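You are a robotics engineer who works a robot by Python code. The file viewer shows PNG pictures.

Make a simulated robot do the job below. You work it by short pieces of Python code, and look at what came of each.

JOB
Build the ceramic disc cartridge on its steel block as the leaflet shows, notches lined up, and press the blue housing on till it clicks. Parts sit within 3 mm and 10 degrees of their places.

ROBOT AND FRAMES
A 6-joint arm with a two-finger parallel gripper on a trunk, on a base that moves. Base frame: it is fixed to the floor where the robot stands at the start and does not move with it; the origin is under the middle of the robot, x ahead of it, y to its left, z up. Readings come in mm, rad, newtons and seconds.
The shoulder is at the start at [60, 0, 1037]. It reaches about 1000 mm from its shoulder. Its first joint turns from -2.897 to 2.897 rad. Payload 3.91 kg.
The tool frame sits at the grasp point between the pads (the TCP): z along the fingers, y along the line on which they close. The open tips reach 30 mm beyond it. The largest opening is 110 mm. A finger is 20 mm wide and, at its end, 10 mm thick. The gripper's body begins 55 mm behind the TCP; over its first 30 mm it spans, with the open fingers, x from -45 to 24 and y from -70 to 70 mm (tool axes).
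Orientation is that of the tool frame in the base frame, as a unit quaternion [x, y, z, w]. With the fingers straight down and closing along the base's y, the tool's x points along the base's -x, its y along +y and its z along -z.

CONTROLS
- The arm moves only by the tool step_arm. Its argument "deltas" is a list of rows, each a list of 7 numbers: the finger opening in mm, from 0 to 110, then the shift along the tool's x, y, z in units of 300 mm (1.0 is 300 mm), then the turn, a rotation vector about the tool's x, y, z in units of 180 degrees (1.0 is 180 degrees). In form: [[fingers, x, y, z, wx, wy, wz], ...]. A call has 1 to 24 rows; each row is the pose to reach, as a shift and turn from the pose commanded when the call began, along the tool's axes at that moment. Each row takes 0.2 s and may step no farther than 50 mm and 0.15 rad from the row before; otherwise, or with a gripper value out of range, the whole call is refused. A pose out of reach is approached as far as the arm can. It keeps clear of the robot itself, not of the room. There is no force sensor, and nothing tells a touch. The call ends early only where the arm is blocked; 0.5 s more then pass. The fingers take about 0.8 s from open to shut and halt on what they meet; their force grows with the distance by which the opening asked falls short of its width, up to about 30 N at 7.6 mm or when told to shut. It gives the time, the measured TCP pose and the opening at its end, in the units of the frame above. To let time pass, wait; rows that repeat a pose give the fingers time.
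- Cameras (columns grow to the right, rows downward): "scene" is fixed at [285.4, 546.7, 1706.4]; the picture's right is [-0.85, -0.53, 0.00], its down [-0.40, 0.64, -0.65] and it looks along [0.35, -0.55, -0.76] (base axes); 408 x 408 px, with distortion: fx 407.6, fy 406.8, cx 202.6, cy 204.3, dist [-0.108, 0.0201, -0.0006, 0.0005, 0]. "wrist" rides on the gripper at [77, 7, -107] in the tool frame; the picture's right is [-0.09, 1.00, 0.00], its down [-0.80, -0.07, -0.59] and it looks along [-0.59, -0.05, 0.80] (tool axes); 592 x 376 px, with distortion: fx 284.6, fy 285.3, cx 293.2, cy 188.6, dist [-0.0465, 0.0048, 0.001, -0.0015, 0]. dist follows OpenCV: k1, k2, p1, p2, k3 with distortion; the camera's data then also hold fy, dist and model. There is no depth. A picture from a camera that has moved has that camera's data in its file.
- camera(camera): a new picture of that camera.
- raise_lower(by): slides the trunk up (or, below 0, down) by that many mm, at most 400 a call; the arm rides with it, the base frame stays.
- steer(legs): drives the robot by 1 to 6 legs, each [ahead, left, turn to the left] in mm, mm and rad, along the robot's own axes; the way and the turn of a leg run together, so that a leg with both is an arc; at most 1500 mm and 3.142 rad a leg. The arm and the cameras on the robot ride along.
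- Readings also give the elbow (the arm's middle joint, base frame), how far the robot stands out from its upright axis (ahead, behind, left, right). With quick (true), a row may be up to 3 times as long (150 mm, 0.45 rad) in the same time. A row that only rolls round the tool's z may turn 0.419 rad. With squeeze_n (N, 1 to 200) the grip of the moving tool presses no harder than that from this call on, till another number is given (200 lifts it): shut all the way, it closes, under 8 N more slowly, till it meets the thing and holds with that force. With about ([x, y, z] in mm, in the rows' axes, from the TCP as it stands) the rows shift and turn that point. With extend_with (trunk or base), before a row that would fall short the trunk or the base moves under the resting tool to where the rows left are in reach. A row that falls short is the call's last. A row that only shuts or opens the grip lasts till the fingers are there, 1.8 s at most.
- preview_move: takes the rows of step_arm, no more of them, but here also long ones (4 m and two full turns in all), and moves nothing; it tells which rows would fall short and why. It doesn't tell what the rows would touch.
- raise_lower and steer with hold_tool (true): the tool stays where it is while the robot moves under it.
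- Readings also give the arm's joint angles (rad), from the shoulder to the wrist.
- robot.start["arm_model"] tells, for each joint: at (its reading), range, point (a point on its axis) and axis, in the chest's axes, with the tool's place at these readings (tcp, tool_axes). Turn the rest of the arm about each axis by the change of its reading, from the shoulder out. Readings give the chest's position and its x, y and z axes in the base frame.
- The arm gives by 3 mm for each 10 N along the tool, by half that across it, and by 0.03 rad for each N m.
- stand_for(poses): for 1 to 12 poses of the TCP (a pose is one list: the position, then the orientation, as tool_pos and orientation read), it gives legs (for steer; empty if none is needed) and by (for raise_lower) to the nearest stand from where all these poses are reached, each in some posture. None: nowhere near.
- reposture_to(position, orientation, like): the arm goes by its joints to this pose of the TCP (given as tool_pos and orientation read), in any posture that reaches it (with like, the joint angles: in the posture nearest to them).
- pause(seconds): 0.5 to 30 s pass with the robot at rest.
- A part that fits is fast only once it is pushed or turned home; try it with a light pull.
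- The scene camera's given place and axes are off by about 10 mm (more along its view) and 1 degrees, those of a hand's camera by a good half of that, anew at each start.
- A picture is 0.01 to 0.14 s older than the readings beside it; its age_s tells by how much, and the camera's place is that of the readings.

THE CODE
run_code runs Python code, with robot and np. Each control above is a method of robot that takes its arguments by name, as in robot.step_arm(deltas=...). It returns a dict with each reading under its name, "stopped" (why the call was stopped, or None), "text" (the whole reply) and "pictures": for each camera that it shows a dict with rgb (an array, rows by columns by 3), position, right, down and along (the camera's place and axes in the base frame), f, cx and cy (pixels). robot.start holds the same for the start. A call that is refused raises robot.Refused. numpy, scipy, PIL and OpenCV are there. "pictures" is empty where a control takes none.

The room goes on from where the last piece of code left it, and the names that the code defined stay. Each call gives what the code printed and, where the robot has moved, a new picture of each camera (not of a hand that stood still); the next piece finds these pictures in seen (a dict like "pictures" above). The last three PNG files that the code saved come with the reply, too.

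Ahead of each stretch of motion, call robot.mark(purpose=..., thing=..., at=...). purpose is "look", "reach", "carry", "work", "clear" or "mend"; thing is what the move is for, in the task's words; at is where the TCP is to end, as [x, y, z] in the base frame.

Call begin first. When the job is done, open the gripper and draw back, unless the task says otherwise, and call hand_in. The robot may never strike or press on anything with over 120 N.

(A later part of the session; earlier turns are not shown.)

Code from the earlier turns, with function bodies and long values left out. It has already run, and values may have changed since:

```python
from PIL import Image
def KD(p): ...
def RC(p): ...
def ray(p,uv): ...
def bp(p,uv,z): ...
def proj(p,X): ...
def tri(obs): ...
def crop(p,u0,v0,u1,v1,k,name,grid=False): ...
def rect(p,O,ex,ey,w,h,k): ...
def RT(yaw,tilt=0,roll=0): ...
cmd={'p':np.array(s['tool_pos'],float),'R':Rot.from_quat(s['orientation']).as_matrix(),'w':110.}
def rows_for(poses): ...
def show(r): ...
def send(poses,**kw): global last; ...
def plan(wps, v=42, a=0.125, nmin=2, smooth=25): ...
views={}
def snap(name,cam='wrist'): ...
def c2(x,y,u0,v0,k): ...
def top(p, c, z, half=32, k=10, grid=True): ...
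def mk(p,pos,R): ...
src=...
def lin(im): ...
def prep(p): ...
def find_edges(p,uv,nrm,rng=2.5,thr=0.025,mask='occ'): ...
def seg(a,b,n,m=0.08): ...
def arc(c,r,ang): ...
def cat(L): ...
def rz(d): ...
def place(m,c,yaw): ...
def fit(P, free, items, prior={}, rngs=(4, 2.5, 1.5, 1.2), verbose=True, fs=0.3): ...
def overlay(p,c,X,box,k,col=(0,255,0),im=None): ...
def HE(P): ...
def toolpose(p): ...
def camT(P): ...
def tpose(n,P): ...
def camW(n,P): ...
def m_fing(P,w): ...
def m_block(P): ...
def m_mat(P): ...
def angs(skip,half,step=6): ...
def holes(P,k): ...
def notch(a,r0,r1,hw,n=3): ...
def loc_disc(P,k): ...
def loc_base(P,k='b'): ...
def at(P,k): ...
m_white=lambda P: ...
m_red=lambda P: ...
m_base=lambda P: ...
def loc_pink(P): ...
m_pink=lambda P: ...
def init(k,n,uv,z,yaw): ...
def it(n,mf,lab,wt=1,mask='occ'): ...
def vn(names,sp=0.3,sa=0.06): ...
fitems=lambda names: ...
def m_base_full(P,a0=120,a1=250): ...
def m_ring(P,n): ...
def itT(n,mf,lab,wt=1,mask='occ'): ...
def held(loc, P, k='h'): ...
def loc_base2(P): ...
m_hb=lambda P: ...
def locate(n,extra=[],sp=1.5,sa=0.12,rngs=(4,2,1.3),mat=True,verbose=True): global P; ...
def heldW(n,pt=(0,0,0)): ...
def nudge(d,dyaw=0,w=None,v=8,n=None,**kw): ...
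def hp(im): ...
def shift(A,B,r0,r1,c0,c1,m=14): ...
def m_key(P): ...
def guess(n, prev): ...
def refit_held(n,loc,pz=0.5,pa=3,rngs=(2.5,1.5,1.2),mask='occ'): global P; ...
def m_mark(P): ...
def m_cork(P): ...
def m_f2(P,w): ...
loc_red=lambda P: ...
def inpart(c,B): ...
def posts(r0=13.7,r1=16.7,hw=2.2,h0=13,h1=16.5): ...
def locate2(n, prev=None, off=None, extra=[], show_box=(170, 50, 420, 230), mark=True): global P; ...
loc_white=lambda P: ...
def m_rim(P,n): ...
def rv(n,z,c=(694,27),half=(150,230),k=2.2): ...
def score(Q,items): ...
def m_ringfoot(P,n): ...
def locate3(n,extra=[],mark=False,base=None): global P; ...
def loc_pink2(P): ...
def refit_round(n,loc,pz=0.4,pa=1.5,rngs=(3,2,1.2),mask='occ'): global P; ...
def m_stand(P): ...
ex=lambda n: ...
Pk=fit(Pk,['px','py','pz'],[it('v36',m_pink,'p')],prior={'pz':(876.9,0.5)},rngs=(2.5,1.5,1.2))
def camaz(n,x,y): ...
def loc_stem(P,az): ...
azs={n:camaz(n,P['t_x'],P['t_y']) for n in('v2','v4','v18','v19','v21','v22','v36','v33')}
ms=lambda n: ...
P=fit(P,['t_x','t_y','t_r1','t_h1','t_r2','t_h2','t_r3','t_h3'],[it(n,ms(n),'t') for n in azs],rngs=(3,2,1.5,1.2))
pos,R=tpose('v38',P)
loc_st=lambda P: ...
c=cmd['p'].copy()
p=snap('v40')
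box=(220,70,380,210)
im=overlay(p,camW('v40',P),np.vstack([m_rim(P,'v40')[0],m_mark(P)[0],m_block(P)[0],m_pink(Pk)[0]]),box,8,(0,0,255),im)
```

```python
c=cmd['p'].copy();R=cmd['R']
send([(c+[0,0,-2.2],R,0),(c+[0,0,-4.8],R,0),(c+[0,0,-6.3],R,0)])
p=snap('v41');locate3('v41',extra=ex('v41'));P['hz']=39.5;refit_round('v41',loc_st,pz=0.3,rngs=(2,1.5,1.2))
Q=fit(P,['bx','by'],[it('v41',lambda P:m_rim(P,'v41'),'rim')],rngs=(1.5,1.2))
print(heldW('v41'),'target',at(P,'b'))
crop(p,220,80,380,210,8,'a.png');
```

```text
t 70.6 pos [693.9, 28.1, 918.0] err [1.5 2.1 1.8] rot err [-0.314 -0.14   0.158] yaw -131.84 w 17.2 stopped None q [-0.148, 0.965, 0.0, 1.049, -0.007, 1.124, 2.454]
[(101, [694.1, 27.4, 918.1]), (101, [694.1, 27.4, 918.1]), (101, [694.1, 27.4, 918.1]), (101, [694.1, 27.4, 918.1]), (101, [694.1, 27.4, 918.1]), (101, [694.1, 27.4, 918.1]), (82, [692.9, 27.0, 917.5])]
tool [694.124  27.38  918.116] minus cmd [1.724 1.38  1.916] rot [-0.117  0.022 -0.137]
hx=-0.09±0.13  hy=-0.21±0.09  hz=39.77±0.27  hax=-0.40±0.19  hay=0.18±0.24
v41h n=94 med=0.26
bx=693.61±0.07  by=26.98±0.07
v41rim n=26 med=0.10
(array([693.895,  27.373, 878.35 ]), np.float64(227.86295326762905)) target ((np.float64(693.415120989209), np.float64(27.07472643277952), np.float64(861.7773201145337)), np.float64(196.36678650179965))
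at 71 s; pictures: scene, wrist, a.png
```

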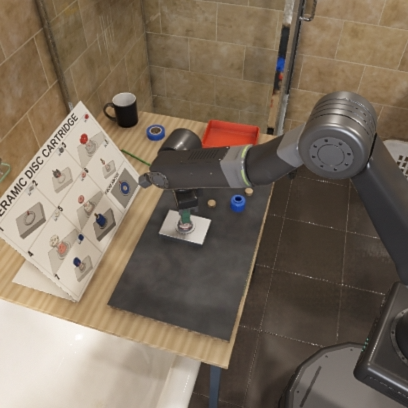

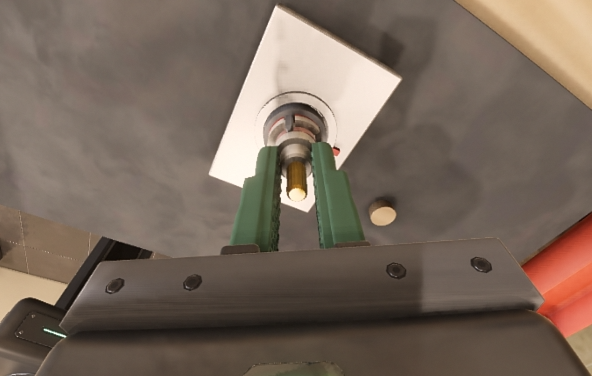

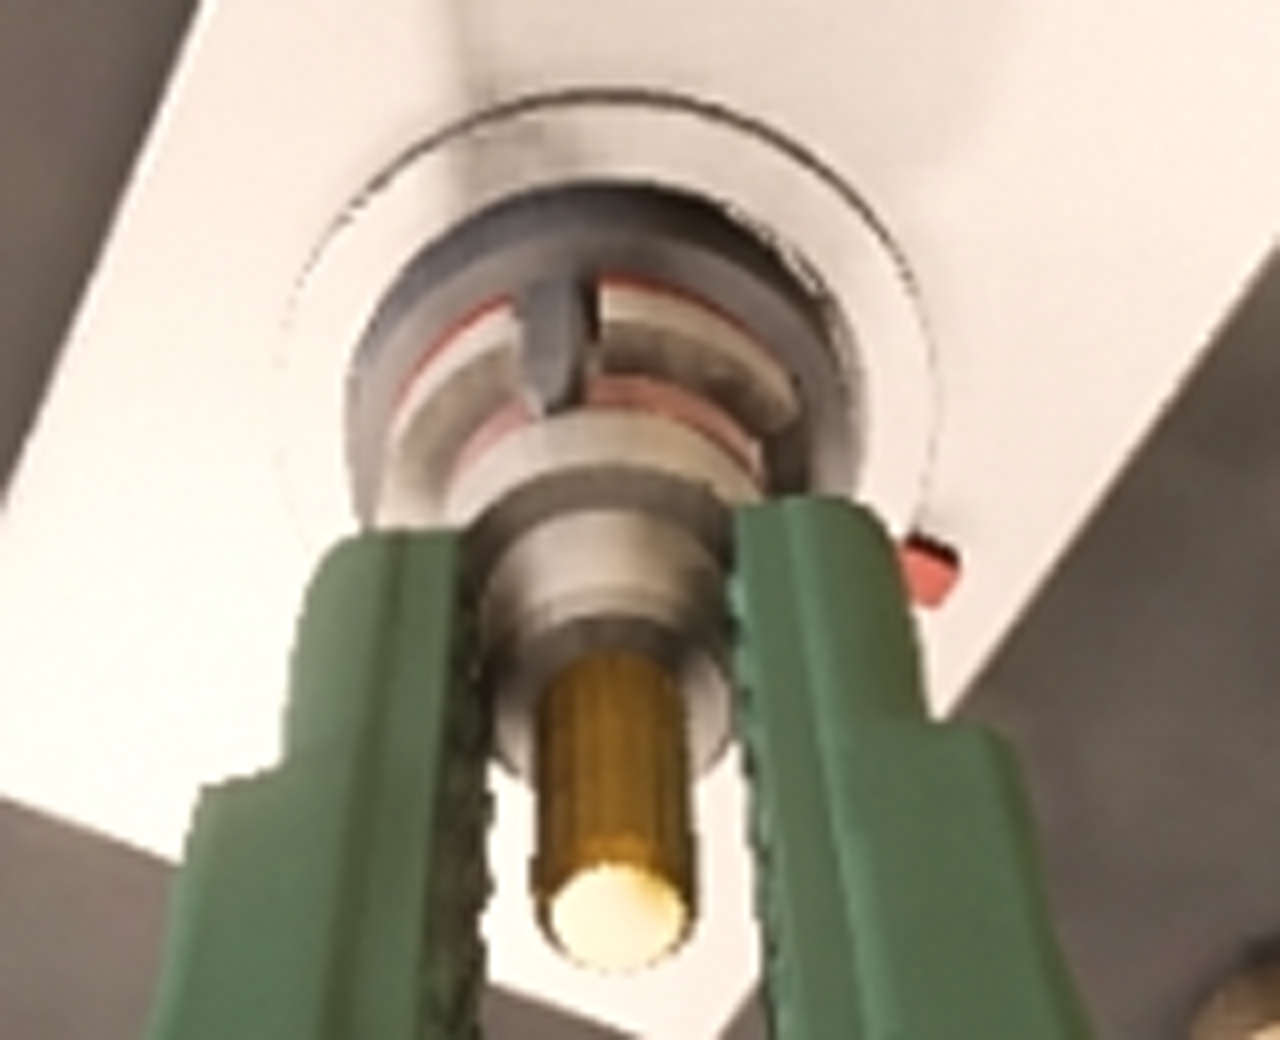

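```python
c=cmd['p']+[-0.2,-0.1,-0.4];R=cmd['R']
send([(c,R,0),(c,R,40)])
robot.mark(purpose="clear",thing="stem",at=[693.4,27,957])
send(plan([(c+[0,0,41],R,54)],v=20))
p=snap('v42');locate3('v42',extra=ex('v42'),mark=True)
St=dict(P,t_x=693.7,t_y=27.2,t_z=877.5);azs['v42']=camaz('v42',693.7,27.2)
St=fit(St,['t_x','t_y','t_z'],[it('v42',ms('v42'),'t')],prior={'t_z':(877.5,0.5)},rngs=(2,1.5,1.2))
Image.fromarray(overlay(p,camW('v42',P),ms('v42')(St)[0],(230,60,370,200),8)).save('a.png')
o=tri([(camW('v24',P),c2(332,421,115,0,6)),(camW('v15',P),c2(1202-780,548,285,150,8)),(camW('v1',P),c2(1163,358,120,25,6))]);print(o)
def loc_hous(P,az):
    A=lambda h,st=6:az+np.arange(-h,h+1,st)
    return cat([arc((0,0,0),P['o_R'],A(54)),arc((0,0,P['o_h1']),P['o_r1'],A(114)),arc((0,0,P['o_H']),P['o_r2'],A(100,10)),arc((0,0,P['o_H']),P['o_r3'],np.arange(0,360,12))])
P.update(o_x=o[0][0],o_y=o[0][1],o_z=P['mz'],o_R=20,o_H=o[0][2]-P['mz'],o_h1=o[0][2]-P['mz']-4,o_r1=18.5,o_r2=12.7,o_r3=9.4)
azo={n:camaz(n,P['o_x'],P['o_y']) for n in('v1','v15','v23','v24','v25','v36')}
mo=lambda n:(lambda P:place(loc_hous(P,azo[n]),at(P,'o_')[0],0))
P=fit(P,['o_x','o_y','o_R','o_H','o_h1','o_r1','o_r2','o_r3'],[it(n,mo(n),'o') for n in('v1','v15','v23','v24')],rngs=(3,2,1.5,1.2))
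a=overlay(views['v24'],camW('v24',P),mo('v24')(P)[0],(115,0,245,120),6);b=overlay(views['v15'],camW('v15',P),mo('v15')(P)[0],(285,150,375,240),8);Image.fromarray(np.hstack([a,b])).save('b.png')
```

```text
t 71.5 pos [694.2, 26.4, 915.0] err [ 2.   0.5 -0.8] rot err [-0.256  0.011  0.158] yaw -131.84 w 40.2 stopped None q [-0.147, 0.967, 0.0, 1.051, -0.005, 1.122, 2.452]
t 73.1 pos [693.6, 27.5, 956.9] err [1.4 1.6 0.1] rot err [-0.163 -0.198  0.053] yaw -131.95 w 57.1 stopped None q [-0.147, 0.915, 0.0, 1.025, -0.003, 1.199, 2.452]
[(104, [693.8, 27.5, 957.2]), (104, [693.8, 27.5, 957.2]), (103, [693.8, 27.5, 957.2]), (103, [693.8, 27.5, 957.2]), (103, [693.8, 27.5, 957.2]), (103, [693.8, 27.5, 957.2]), (103, [693.8, 27.5, 957.2])]
tool [693.849  27.504 957.215] minus cmd [1.649 1.604 0.415] rot [-0.052  0.083 -0.176]
t_x=693.81±0.11  t_y=26.98±0.11  t_z=878.07±0.34
v42t n=111 med=0.26
(array([ 619.559, -123.612,  864.28 ]), [array([-0.341, -0.588]), array([ 0.124, -0.236]), array([0.097, 0.601])])
o_x=620.05±0.02  o_y=-123.47±0.03  o_R=20.00±0.03  o_H=33.59±0.08  o_h1=28.62±0.09  o_r1=18.65±0.02  o_r2=12.87±0.03  o_r3=9.38±0.02
v1o n=99 med=0.16 | v15o n=18 med=0.60 | v23o n=109 med=0.10 | v24o n=108 med=0.10
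at 73 s; pictures: scene, wrist, a.png, b.png
```

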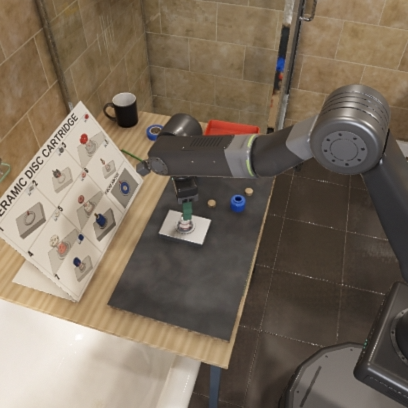

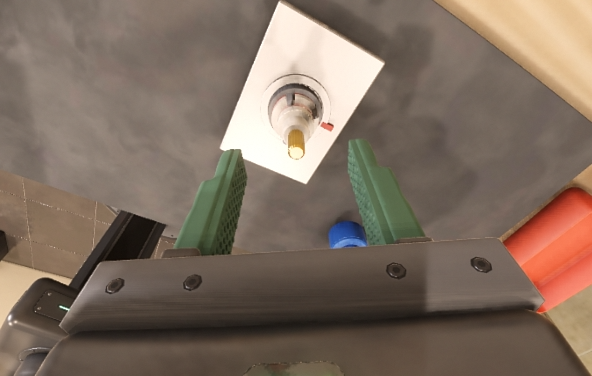

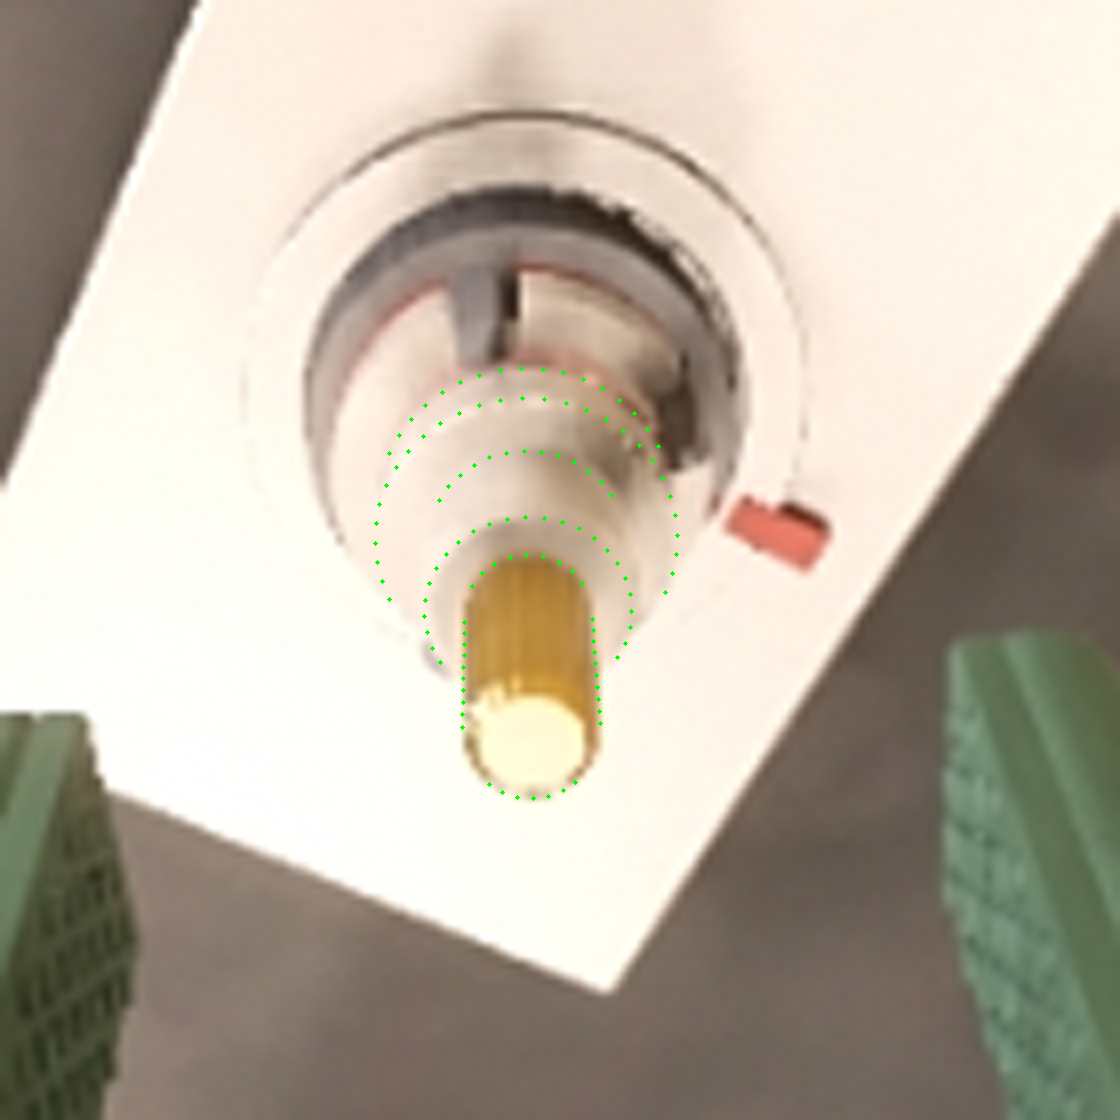

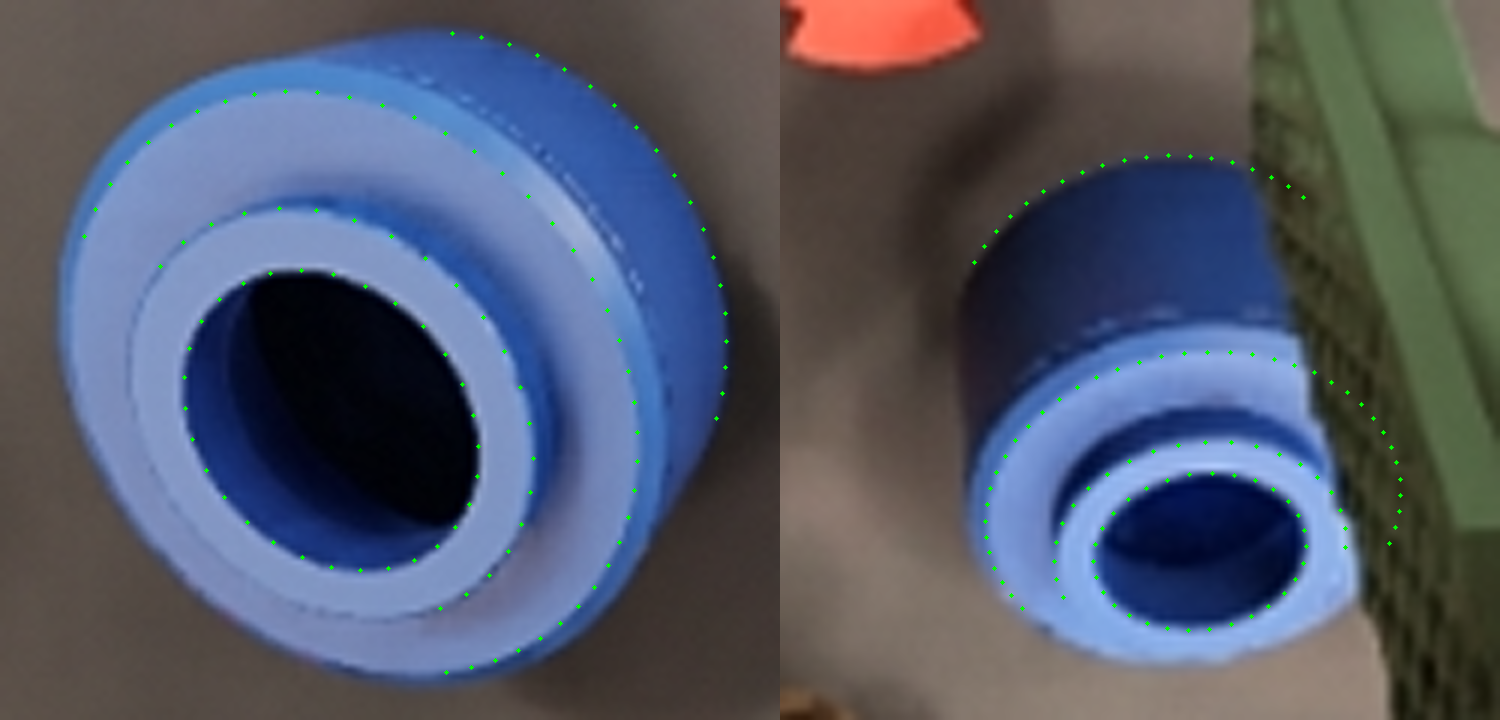

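```python
src2=src.replace("g=gaussian_filter(im[...,1]-im[...,0],0.8)>8","g=(gaussian_filter(im[...,1]-im[...,0],0.8)>8)&(gaussian_filter(im[...,1]-im[...,2],0.8)>2)")
exec(src2)
robot.mark(purpose="reach",thing="blue housing",at=[620,-123.5,900])
send(plan([((675,-15,955),RT(-130),56),((622,-118,918),RT(-122),56),((619,-124.3,900),RT(-122),56)],v=38,smooth=14))
p=snap('v43');azo['v43']=camaz('v43',P['o_x'],P['o_y'])
locate3('v43',extra=[it('v43',mo('v43'),'o',1.0)]+ex('v43'))
Image.fromarray(overlay(p,camW('v43',P),mo('v43')(P)[0],(220,80,380,210),8)).save('a.png')
```

```text
t 75.6 pos [621.5, -122.3, 901.8] err [2.5 2.  1.8] rot err [-0.145 -0.211 -0.102] yaw -122.1 w 56.0 stopped None q [0.099, 0.873, 0.0, 1.297, -0.003, 0.965, 2.033]
[(104, [620.2, -122.1, 902.1]), (104, [620.2, -122.0, 902.1]), (104, [620.2, -122.0, 902.1]), (104, [620.2, -122.0, 902.1]), (104, [620.2, -122.0, 902.1]), (104, [620.2, -122.0, 902.1]), (104, [620.2, -122.0, 902.1])]
tool [ 620.246 -122.051  902.055] minus cmd [1.246 2.249 2.055] rot [ 0.081 -0.339 -0.017]
at 76 s; pictures: scene, wrist, a.png
```

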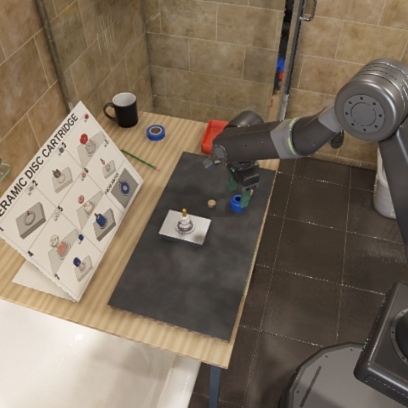

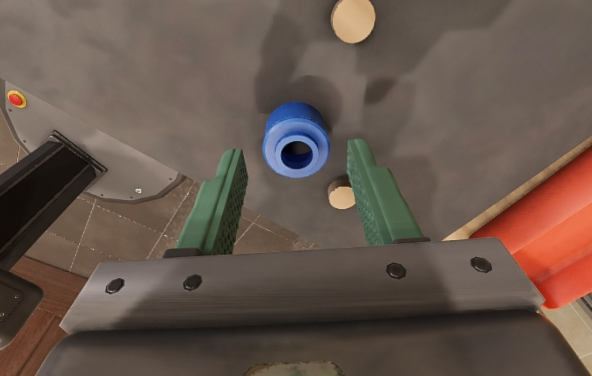

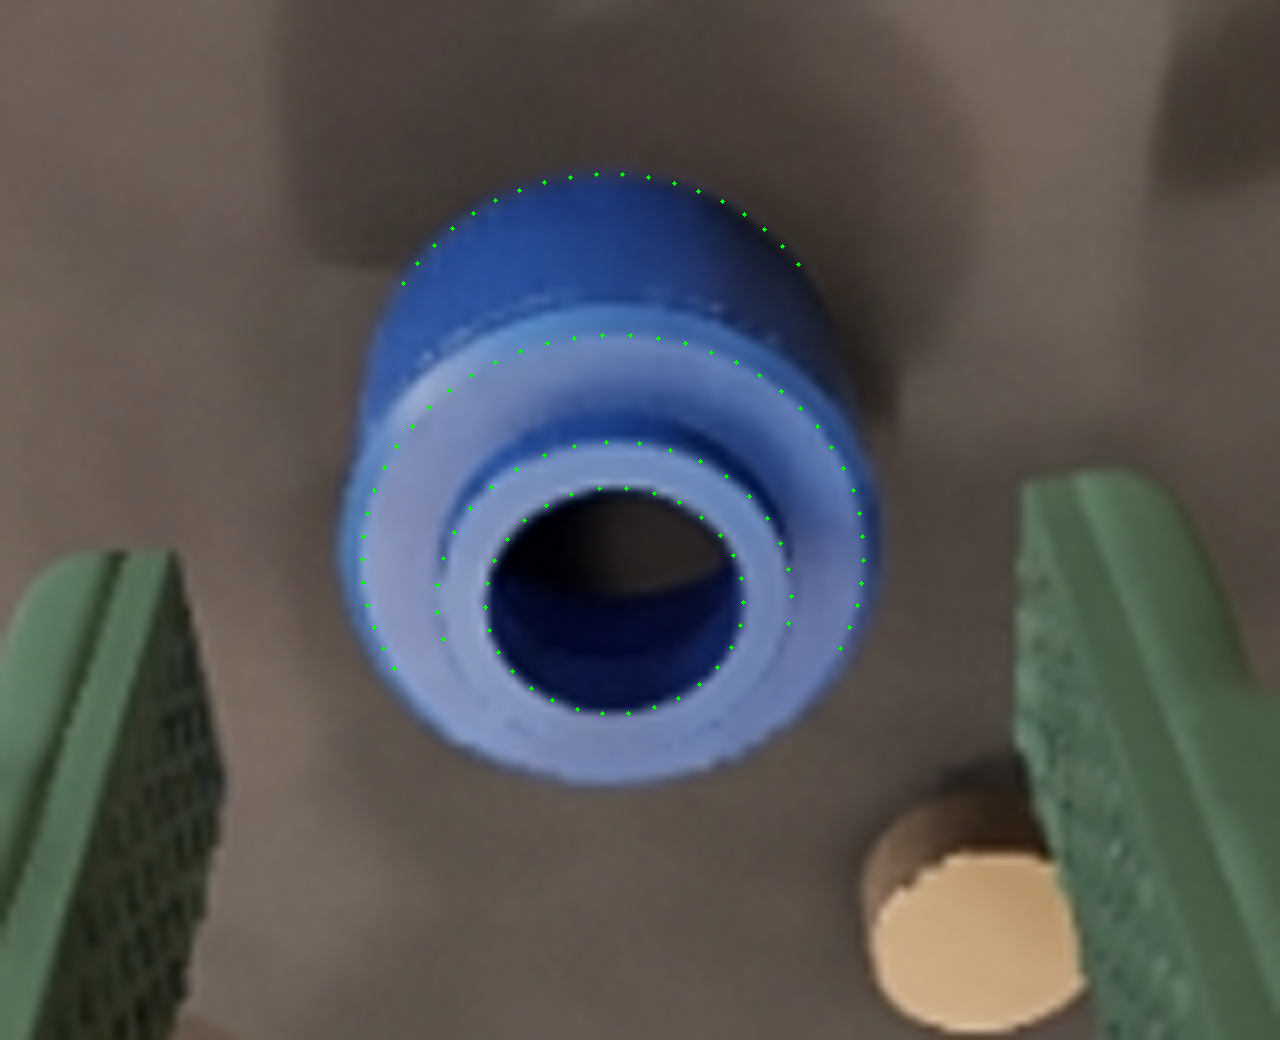

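```python
robot.mark(purpose="reach",thing="blue housing",at=[620,-123.5,870.5])
pl=plan([((618.9,-125.0,869.2),RT(-122),54)],v=13)
send(pl+[(pl[-1][0],pl[-1][1],54),(pl[-1][0],pl[-1][1],0)],squeeze_n=30)
p=snap('v44')
loc_ho=lambda P:loc_hous(P,180)
P.update(hx=0,hy=0,hz=39.2,hyaw=0,hax=0,hay=0);refit_round('v44',loc_ho,pz=1.5,rngs=(4,2.5,1.5,1.2))
Image.fromarray(overlay(p,camT(P),held(loc_ho(P),P)[0],(220,100,380,240),8)).save('a.png')
```

```text
t 77.5 pos [621.5, -123.8, 871.4] err [2.6 1.2 2.2] rot err [-0.156  0.045 -0.102] yaw -122.1 w 39.7 stopped None q [0.101, 0.927, 0.0, 1.299, -0.002, 0.916, 2.03]
hx=-1.11±0.09  hy=-0.06±0.09  hz=39.36±0.16  hax=-0.12±0.16  hay=-0.12±0.12
v44h n=105 med=0.09
at 78 s; pictures: scene, wrist, a.png
```

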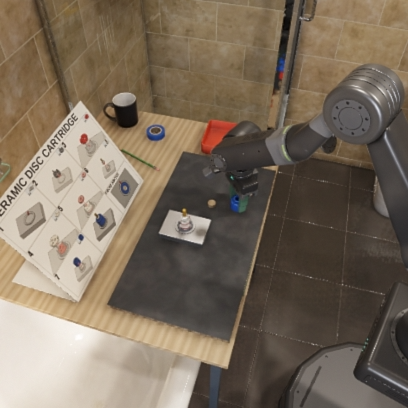

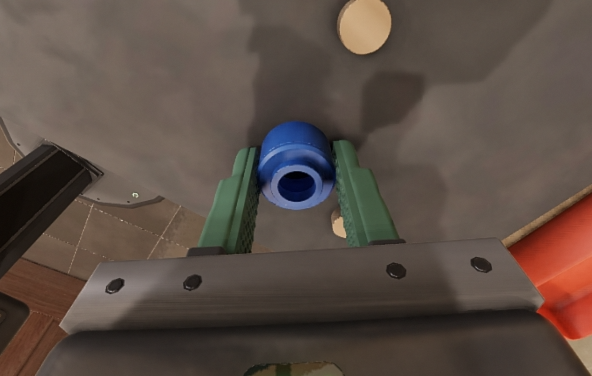

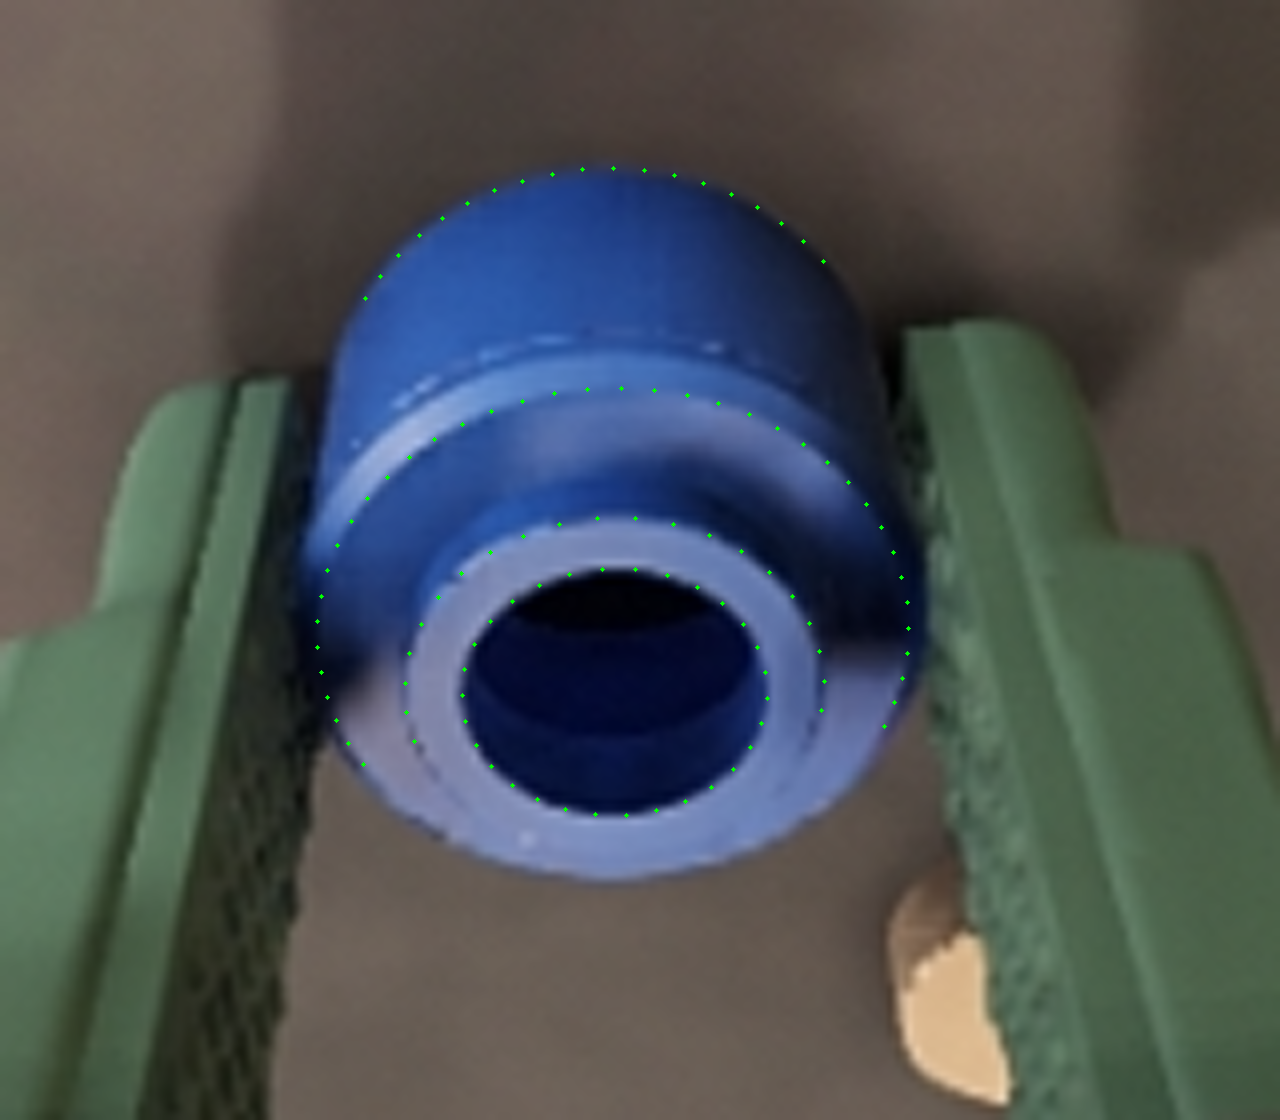

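```python
robot.mark(purpose="carry",thing="blue housing",at=[694.1,28,902])
c=cmd['p'].copy()
send(plan([(c+[2,4,45],RT(-122),0),((665,-35,972),RT(-122),0),((692.8,26.4,976),RT(-122),0),((692.8,26.4,938),RT(-122),0)],v=28,smooth=9))
p=snap('v45');locate3('v45',extra=ex('v45'),mark=True);refit_round('v45',loc_ho,pz=0.3,rngs=(2,1.5,1.2))
Q=fit(P,['bx','by'],[it('v45',lambda P:m_rim(P,'v45'),'rim')],rngs=(1.5,1.2))
print(heldW('v45'),heldW('v45',(0,0,28)),'target',at(P,'b'))
box=(220,60,380,220);im=overlay(p,camT(P),held(loc_ho(P),P)[0],box,7);im=overlay(p,camW('v45',P),np.vstack([m_rim(P,'v45')[0],m_mark(P)[0],m_block(P)[0]]),box,7,(255,0,0),im);Image.fromarray(im).save('a.png')
```

```text
t 80.7 pos [694.6, 26.8, 937.8] err [ 1.8  0.4 -0.2] rot err [-0.156  0.045 -0.102] yaw -122.1 w 39.7 stopped None q [-0.147, 0.941, 0.0, 1.03, -0.002, 1.171, 2.278]
[(66, [695.4, 27.5, 938.7]), (66, [695.4, 27.5, 938.7]), (66, [695.4, 27.5, 938.7]), (63, [693.7, 26.9, 938.4]), (63, [693.7, 26.9, 938.4]), (63, [693.7, 26.9, 938.4]), (63, [693.7, 26.9, 938.4])]
tool [695.401  27.472 938.697] minus cmd [2.601 1.072 0.697] rot [-0.026  0.264 -0.308]
hx=-1.31±0.09  hy=0.01±0.09  hz=39.44±0.15  hax=0.03±0.17  hay=-0.43±0.12
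v45h n=102 med=0.12
bx=693.69±0.07  by=26.96±0.06
v45rim n=26 med=0.07
(array([694.528,  26.345, 899.256]), np.float64(237.69377084154624)) (array([694.759,  26.543, 927.255]), np.float64(237.69377084154624)) target ((np.float64(693.415120989209), np.float64(27.07472643277952), np.float64(861.7773201145337)), np.float64(196.36678650179965))
at 81 s; pictures: scene, wrist, a.png
```

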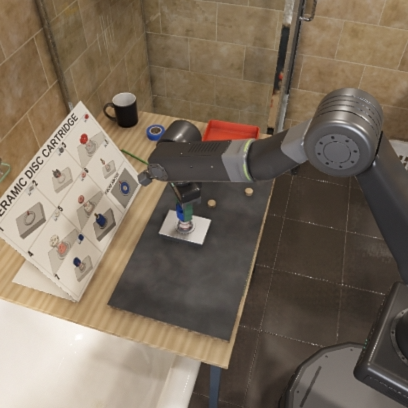

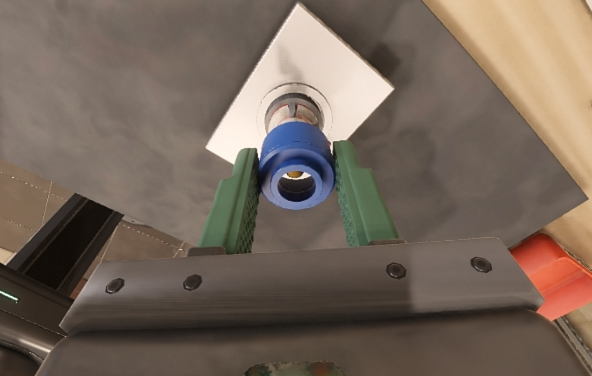

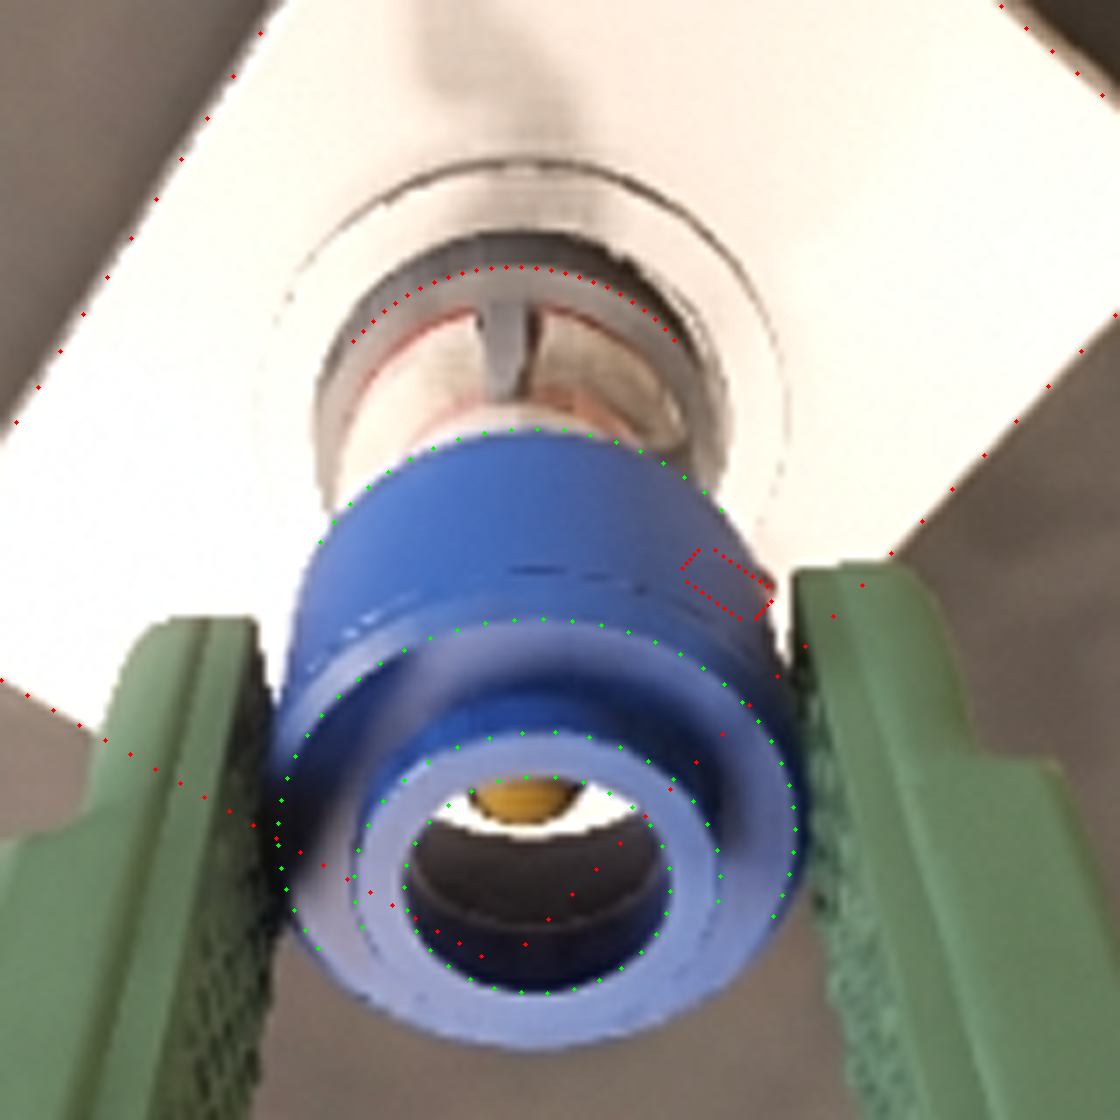

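```python
c=cmd['p'].copy();R=cmd['R']
send([(c+[-0.5,0.2,-4],R,0),(c+[-0.7,0.3,-10],R,0),(c+[-0.7,0.3,-14.5],R,0),(c+[-0.7,0.3,-16.8],R,0)])
def m_shaft(P):
    return cat([arc((St['t_x'],St['t_y'],St['t_z']+41.1),4.4,np.arange(0,360,20))])
p=snap('v46');locate3('v46',extra=ex('v46')+[it('v46',lambda P:m_rim(P,'v46'),'rim',0.5)]);refit_round('v46',loc_ho,pz=0.3,rngs=(2,1.5,1.2))
Q=fit(P,['bx','by'],[it('v46',lambda P:m_rim(P,'v46'),'rim')],rngs=(1.5,1.2))
print(heldW('v46'),heldW('v46',(0,0,28)),'target',at(P,'b'))
box=(220,70,380,230);im=overlay(p,camT(P),held(loc_ho(P),P)[0],box,7);im=overlay(p,camW('v46',P),np.vstack([m_rim(P,'v46')[0],m_shaft(P)[0],m_block(P)[0]]),box,7,(255,0,0),im);Image.fromarray(im).save('a.png')
```

```text
t 81.9 pos [693.6, 27.1, 921.9] err [1.5 0.4 0.7] rot err [-0.156  0.045 -0.102] yaw -122.1 w 39.7 stopped None q [-0.147, 0.96, 0.0, 1.045, -0.002, 1.136, 2.278]
[(67, [694.3, 27.7, 922.0]), (67, [694.3, 27.7, 922.0]), (67, [694.3, 27.7, 922.0]), (67, [694.3, 27.7, 922.0]), (58, [692.6, 27.2, 921.8]), (58, [692.6, 27.2, 921.8]), (54, [692.8, 27.5, 920.6])]
tool [694.332  27.685 921.995] minus cmd [2.232 0.985 0.795] rot [ 0.002  0.217 -0.272]
hx=-1.21±0.10  hy=0.07±0.10  hz=39.44±0.15  hax=0.14±0.19  hay=-0.30±0.13
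v46h n=102 med=0.11
bx=693.67±0.08  by=26.92±0.08
v46rim n=25 med=0.11
(array([693.595,  26.622, 882.553]), np.float64(237.7288549239343)) (array([693.721,  26.779, 910.553]), np.float64(237.7288549239343)) target ((np.float64(693.415120989209), np.float64(27.07472643277952), np.float64(861.7773201145337)), np.float64(196.36678650179965))
at 82 s; pictures: scene, wrist, a.png
```

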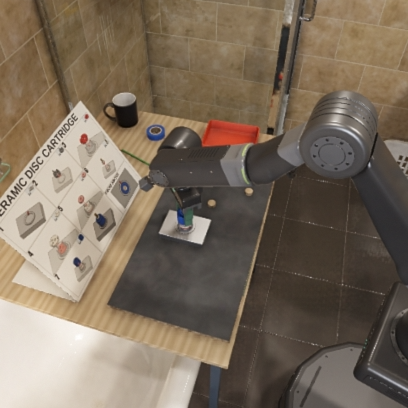

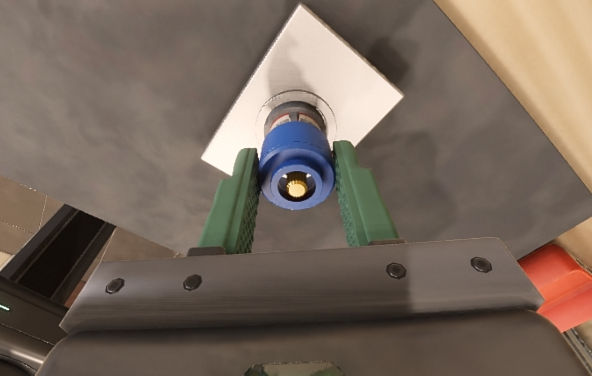

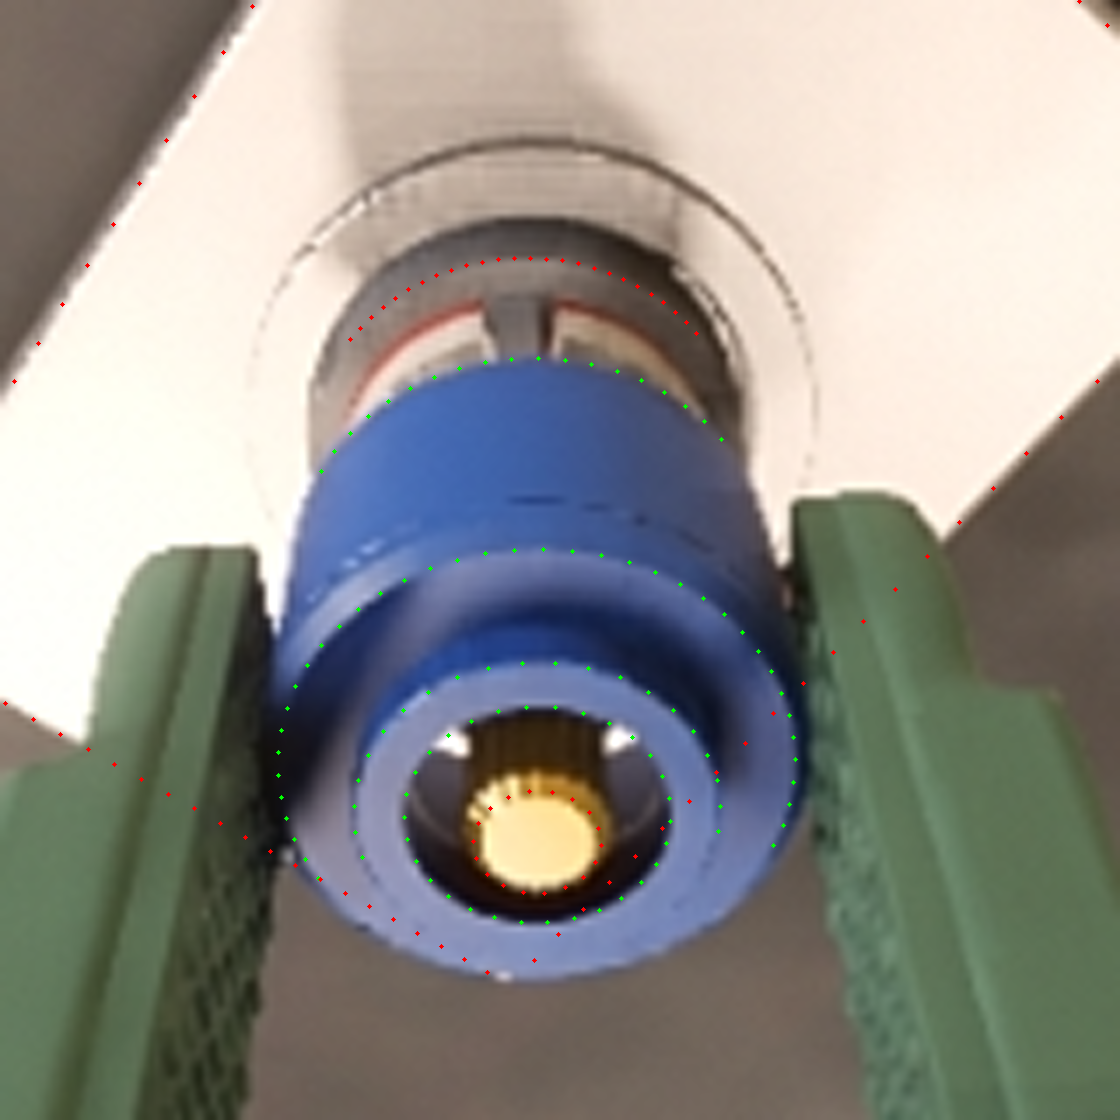

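```python
c=cmd['p'].copy();R=cmd['R']
send([(c+[0,0.1,-z],R,0) for z in(2.5,5.5,8.5,11,13,14.8)])
def chk(n,box=(220,80,380,240),pz=0.5):
    p=snap(n);locate3(n,extra=ex(n));refit_round(n,loc_ho,pz=pz,rngs=(2.5,1.5,1.2))
    print('housing',heldW(n)[0],heldW(n,(0,0,28))[0],'base',at(P,'b')[0])
    im=overlay(p,camW(n,P),np.vstack([m_rim(P,n)[0],m_shaft(P)[0],m_block(P)[0],m_ringfoot(P,n)[0]]),box,7,(255,0,0));Image.fromarray(im).save('a.png');return p
p=chk('v47')
```

```text
t 83.5 pos [693.5, 27.5, 906.6] err [1.4 0.7 0.2] rot err [-0.156  0.045 -0.102] yaw -122.1 w 39.7 stopped None q [-0.147, 0.979, 0.0, 1.056, -0.002, 1.107, 2.278]
[(66, [693.7, 27.8, 907.5]), (66, [693.7, 27.8, 907.5]), (66, [693.7, 27.8, 907.5]), (66, [693.7, 27.8, 907.5]), (66, [693.7, 27.8, 907.4]), (58, [692.0, 27.3, 907.0]), (44, [693.4, 28.8, 907.4])]
tool [693.725  27.753 907.455] minus cmd [1.625 0.953 1.055] rot [ 0.026  0.209 -0.247]
hx=-1.13±0.10  hy=-0.04±0.10  hz=39.38±0.20  hax=-0.03±0.18  hay=-0.18±0.13
v47h n=100 med=0.14
housing [692.946  26.836 868.074] [693.106  26.89  896.074] base (np.float64(693.415120989209), np.float64(27.07472643277952), np.float64(861.7773201145337))
at 83 s; pictures: scene, wrist, a.png
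```

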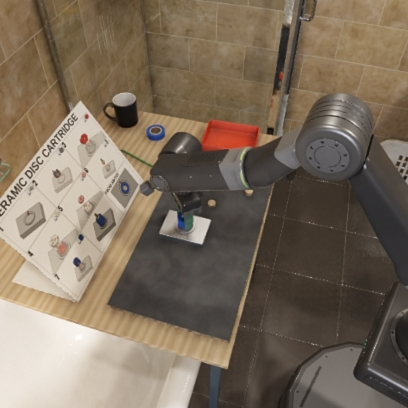

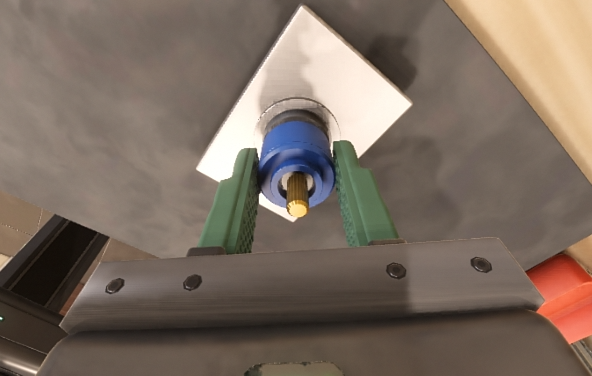

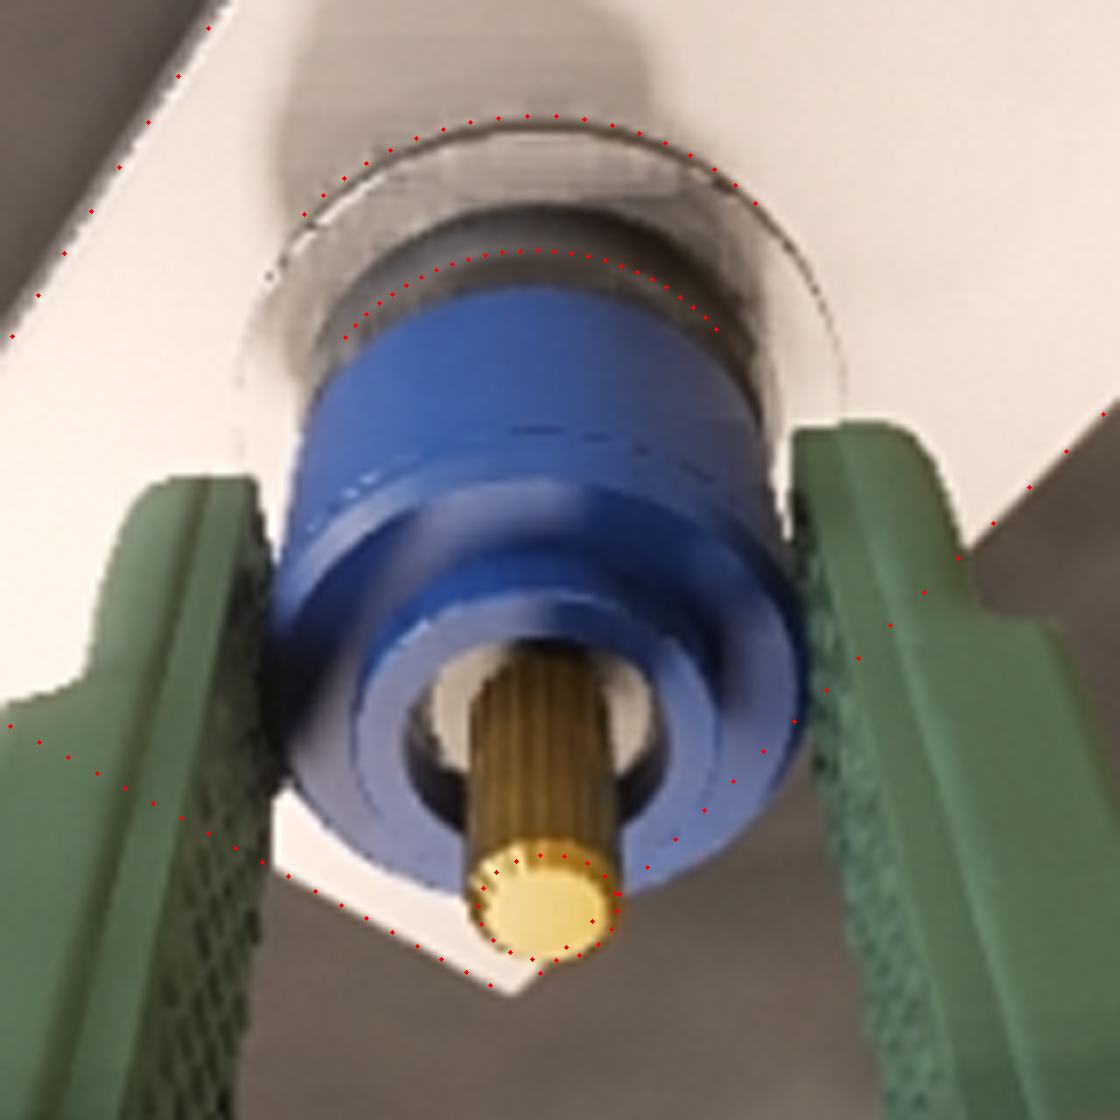

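```python
robot.mark(purpose="work",thing="blue housing",at=[694.1,28,901.7])
c=cmd['p'].copy();R=cmd['R'];c_free=c.copy()
r=send([(c+[0.3,0.1,-z],R,0) for z in(2,4,6,8,10,11.8,13)])
def chk(n,z,box=(220,80,380,240),pz=1.0):
    p=snap(n);b=cmd['p'].copy();b[2]=z-0.6;locate3(n,extra=ex(n),base=b);refit_round(n,loc_ho,pz=pz,rngs=(3,2,1.5,1.2))
    print('housing',heldW(n)[0],heldW(n,(0,0,28))[0],'base',at(P,'b')[0])
    im=overlay(p,camW(n,P),np.vstack([m_rim(P,n)[0],m_shaft(P)[0],m_block(P)[0],m_ringfoot(P,n)[0]]),box,7,(255,0,0));Image.fromarray(im).save('a.png');return p
p=chk('v48',r['tool_pos'][2]+0.5)
```

```text
t 84.9 pos [694.7, 27.6, 900.9] err [2.3 0.7 7.5] rot err [-0.045 -0.156 -0.102] yaw -122.1 w 39.7 stopped None q [-0.148, 0.991, 0.0, 1.051, -0.003, 1.098, 2.279]
[(67, [694.4, 28.1, 901.8]), (67, [694.4, 28.1, 901.8]), (67, [694.4, 28.1, 901.8]), (67, [694.4, 28.1, 901.8]), (64, [693.1, 26.5, 900.0]), (56, [692.6, 27.6, 901.3]), (55, [692.7, 27.7, 900.3])]
tool [694.37   28.099 901.779] minus cmd [1.97  1.199 8.379] rot [-0.043  0.094 -0.248]
hx=-1.34±0.12  hy=-0.14±0.11  hz=39.56±0.24  hax=-0.32±0.21  hay=-0.37±0.14
v48h n=98 med=0.21
housing [693.475  27.009 862.216] [693.748  27.098 890.214] base (np.float64(693.415120989209), np.float64(27.07472643277952), np.float64(861.7773201145337))
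at 85 s; pictures: scene, wrist, a.png
```

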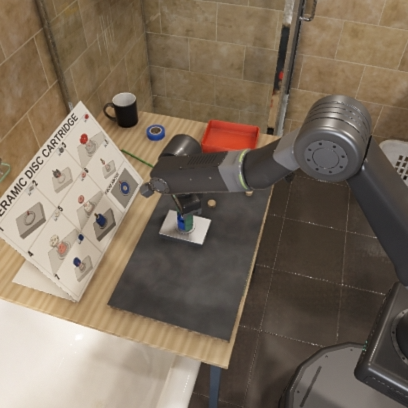

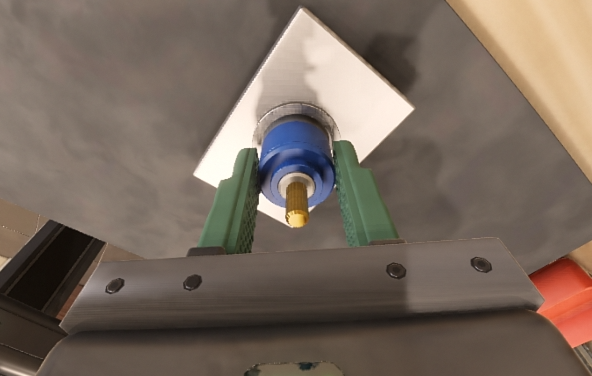

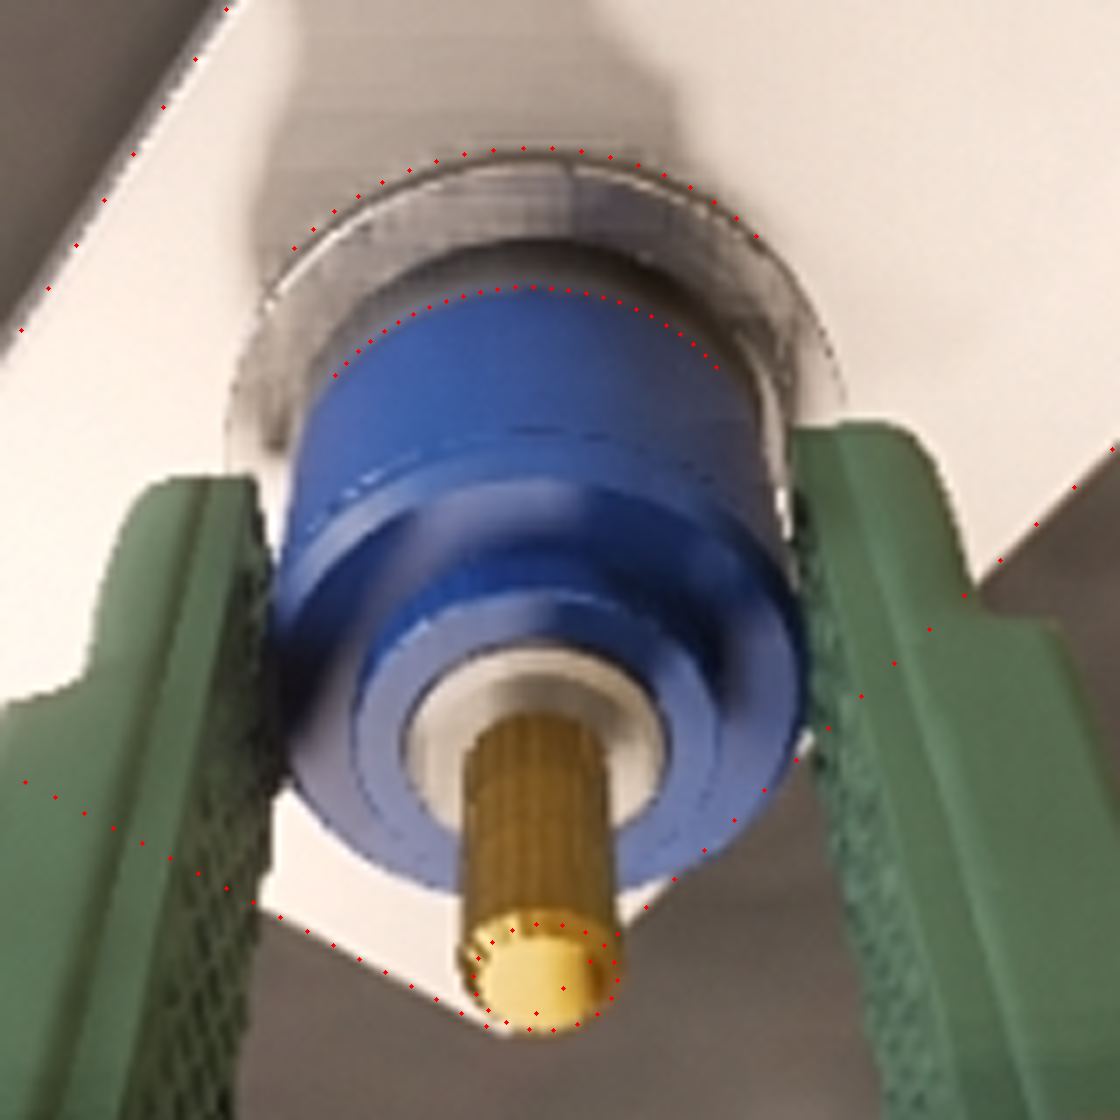

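```python
robot.mark(purpose="work",thing="blue housing",at=[694.1,28,904.7])
c=cmd['p'].copy();R=cmd['R']
r=send([(c+[0,0,z],R,0) for z in(3.5,7,9.2,10.4)])
p=chk('v49',r['tool_pos'][2]+0.7)
a=crop(views['v48'],245,90,350,240,7,'b.png');b=crop(views['v49'],245,90,350,240,7,'b.png');Image.fromarray(np.hstack([a,b])).save('b.png')
```

```text
t 86.0 pos [694.0, 27.8, 904.7] err [1.6 0.9 0.9] rot err [-0.1   -0.056 -0.102] yaw -122.1 w 39.7 stopped None q [-0.148, 0.983, 0.0, 1.056, -0.003, 1.1, 2.281]
[(62, [693.1, 26.7, 902.1]), (61, [694.4, 28.3, 903.8]), (61, [694.4, 28.3, 903.8]), (61, [694.4, 28.3, 903.8]), (56, [692.6, 27.8, 903.6]), (55, [692.6, 27.8, 903.5]), (52, [692.6, 27.8, 903.3])]
tool [693.135  26.748 902.07 ] minus cmd [ 0.735 -0.152 -1.73 ] rot [-0.244  0.02   0.039]
hx=-1.36±0.12  hy=-0.05±0.10  hz=39.73±0.24  hax=-0.13±0.19  hay=-0.28±0.14
v49h n=95 med=0.15
housing [692.362  25.452 862.347] [692.502  25.654 890.346] base (np.float64(693.415120989209), np.float64(27.07472643277952), np.float64(861.7773201145337))
at 86 s; pictures: scene, wrist, a.png, b.png
```

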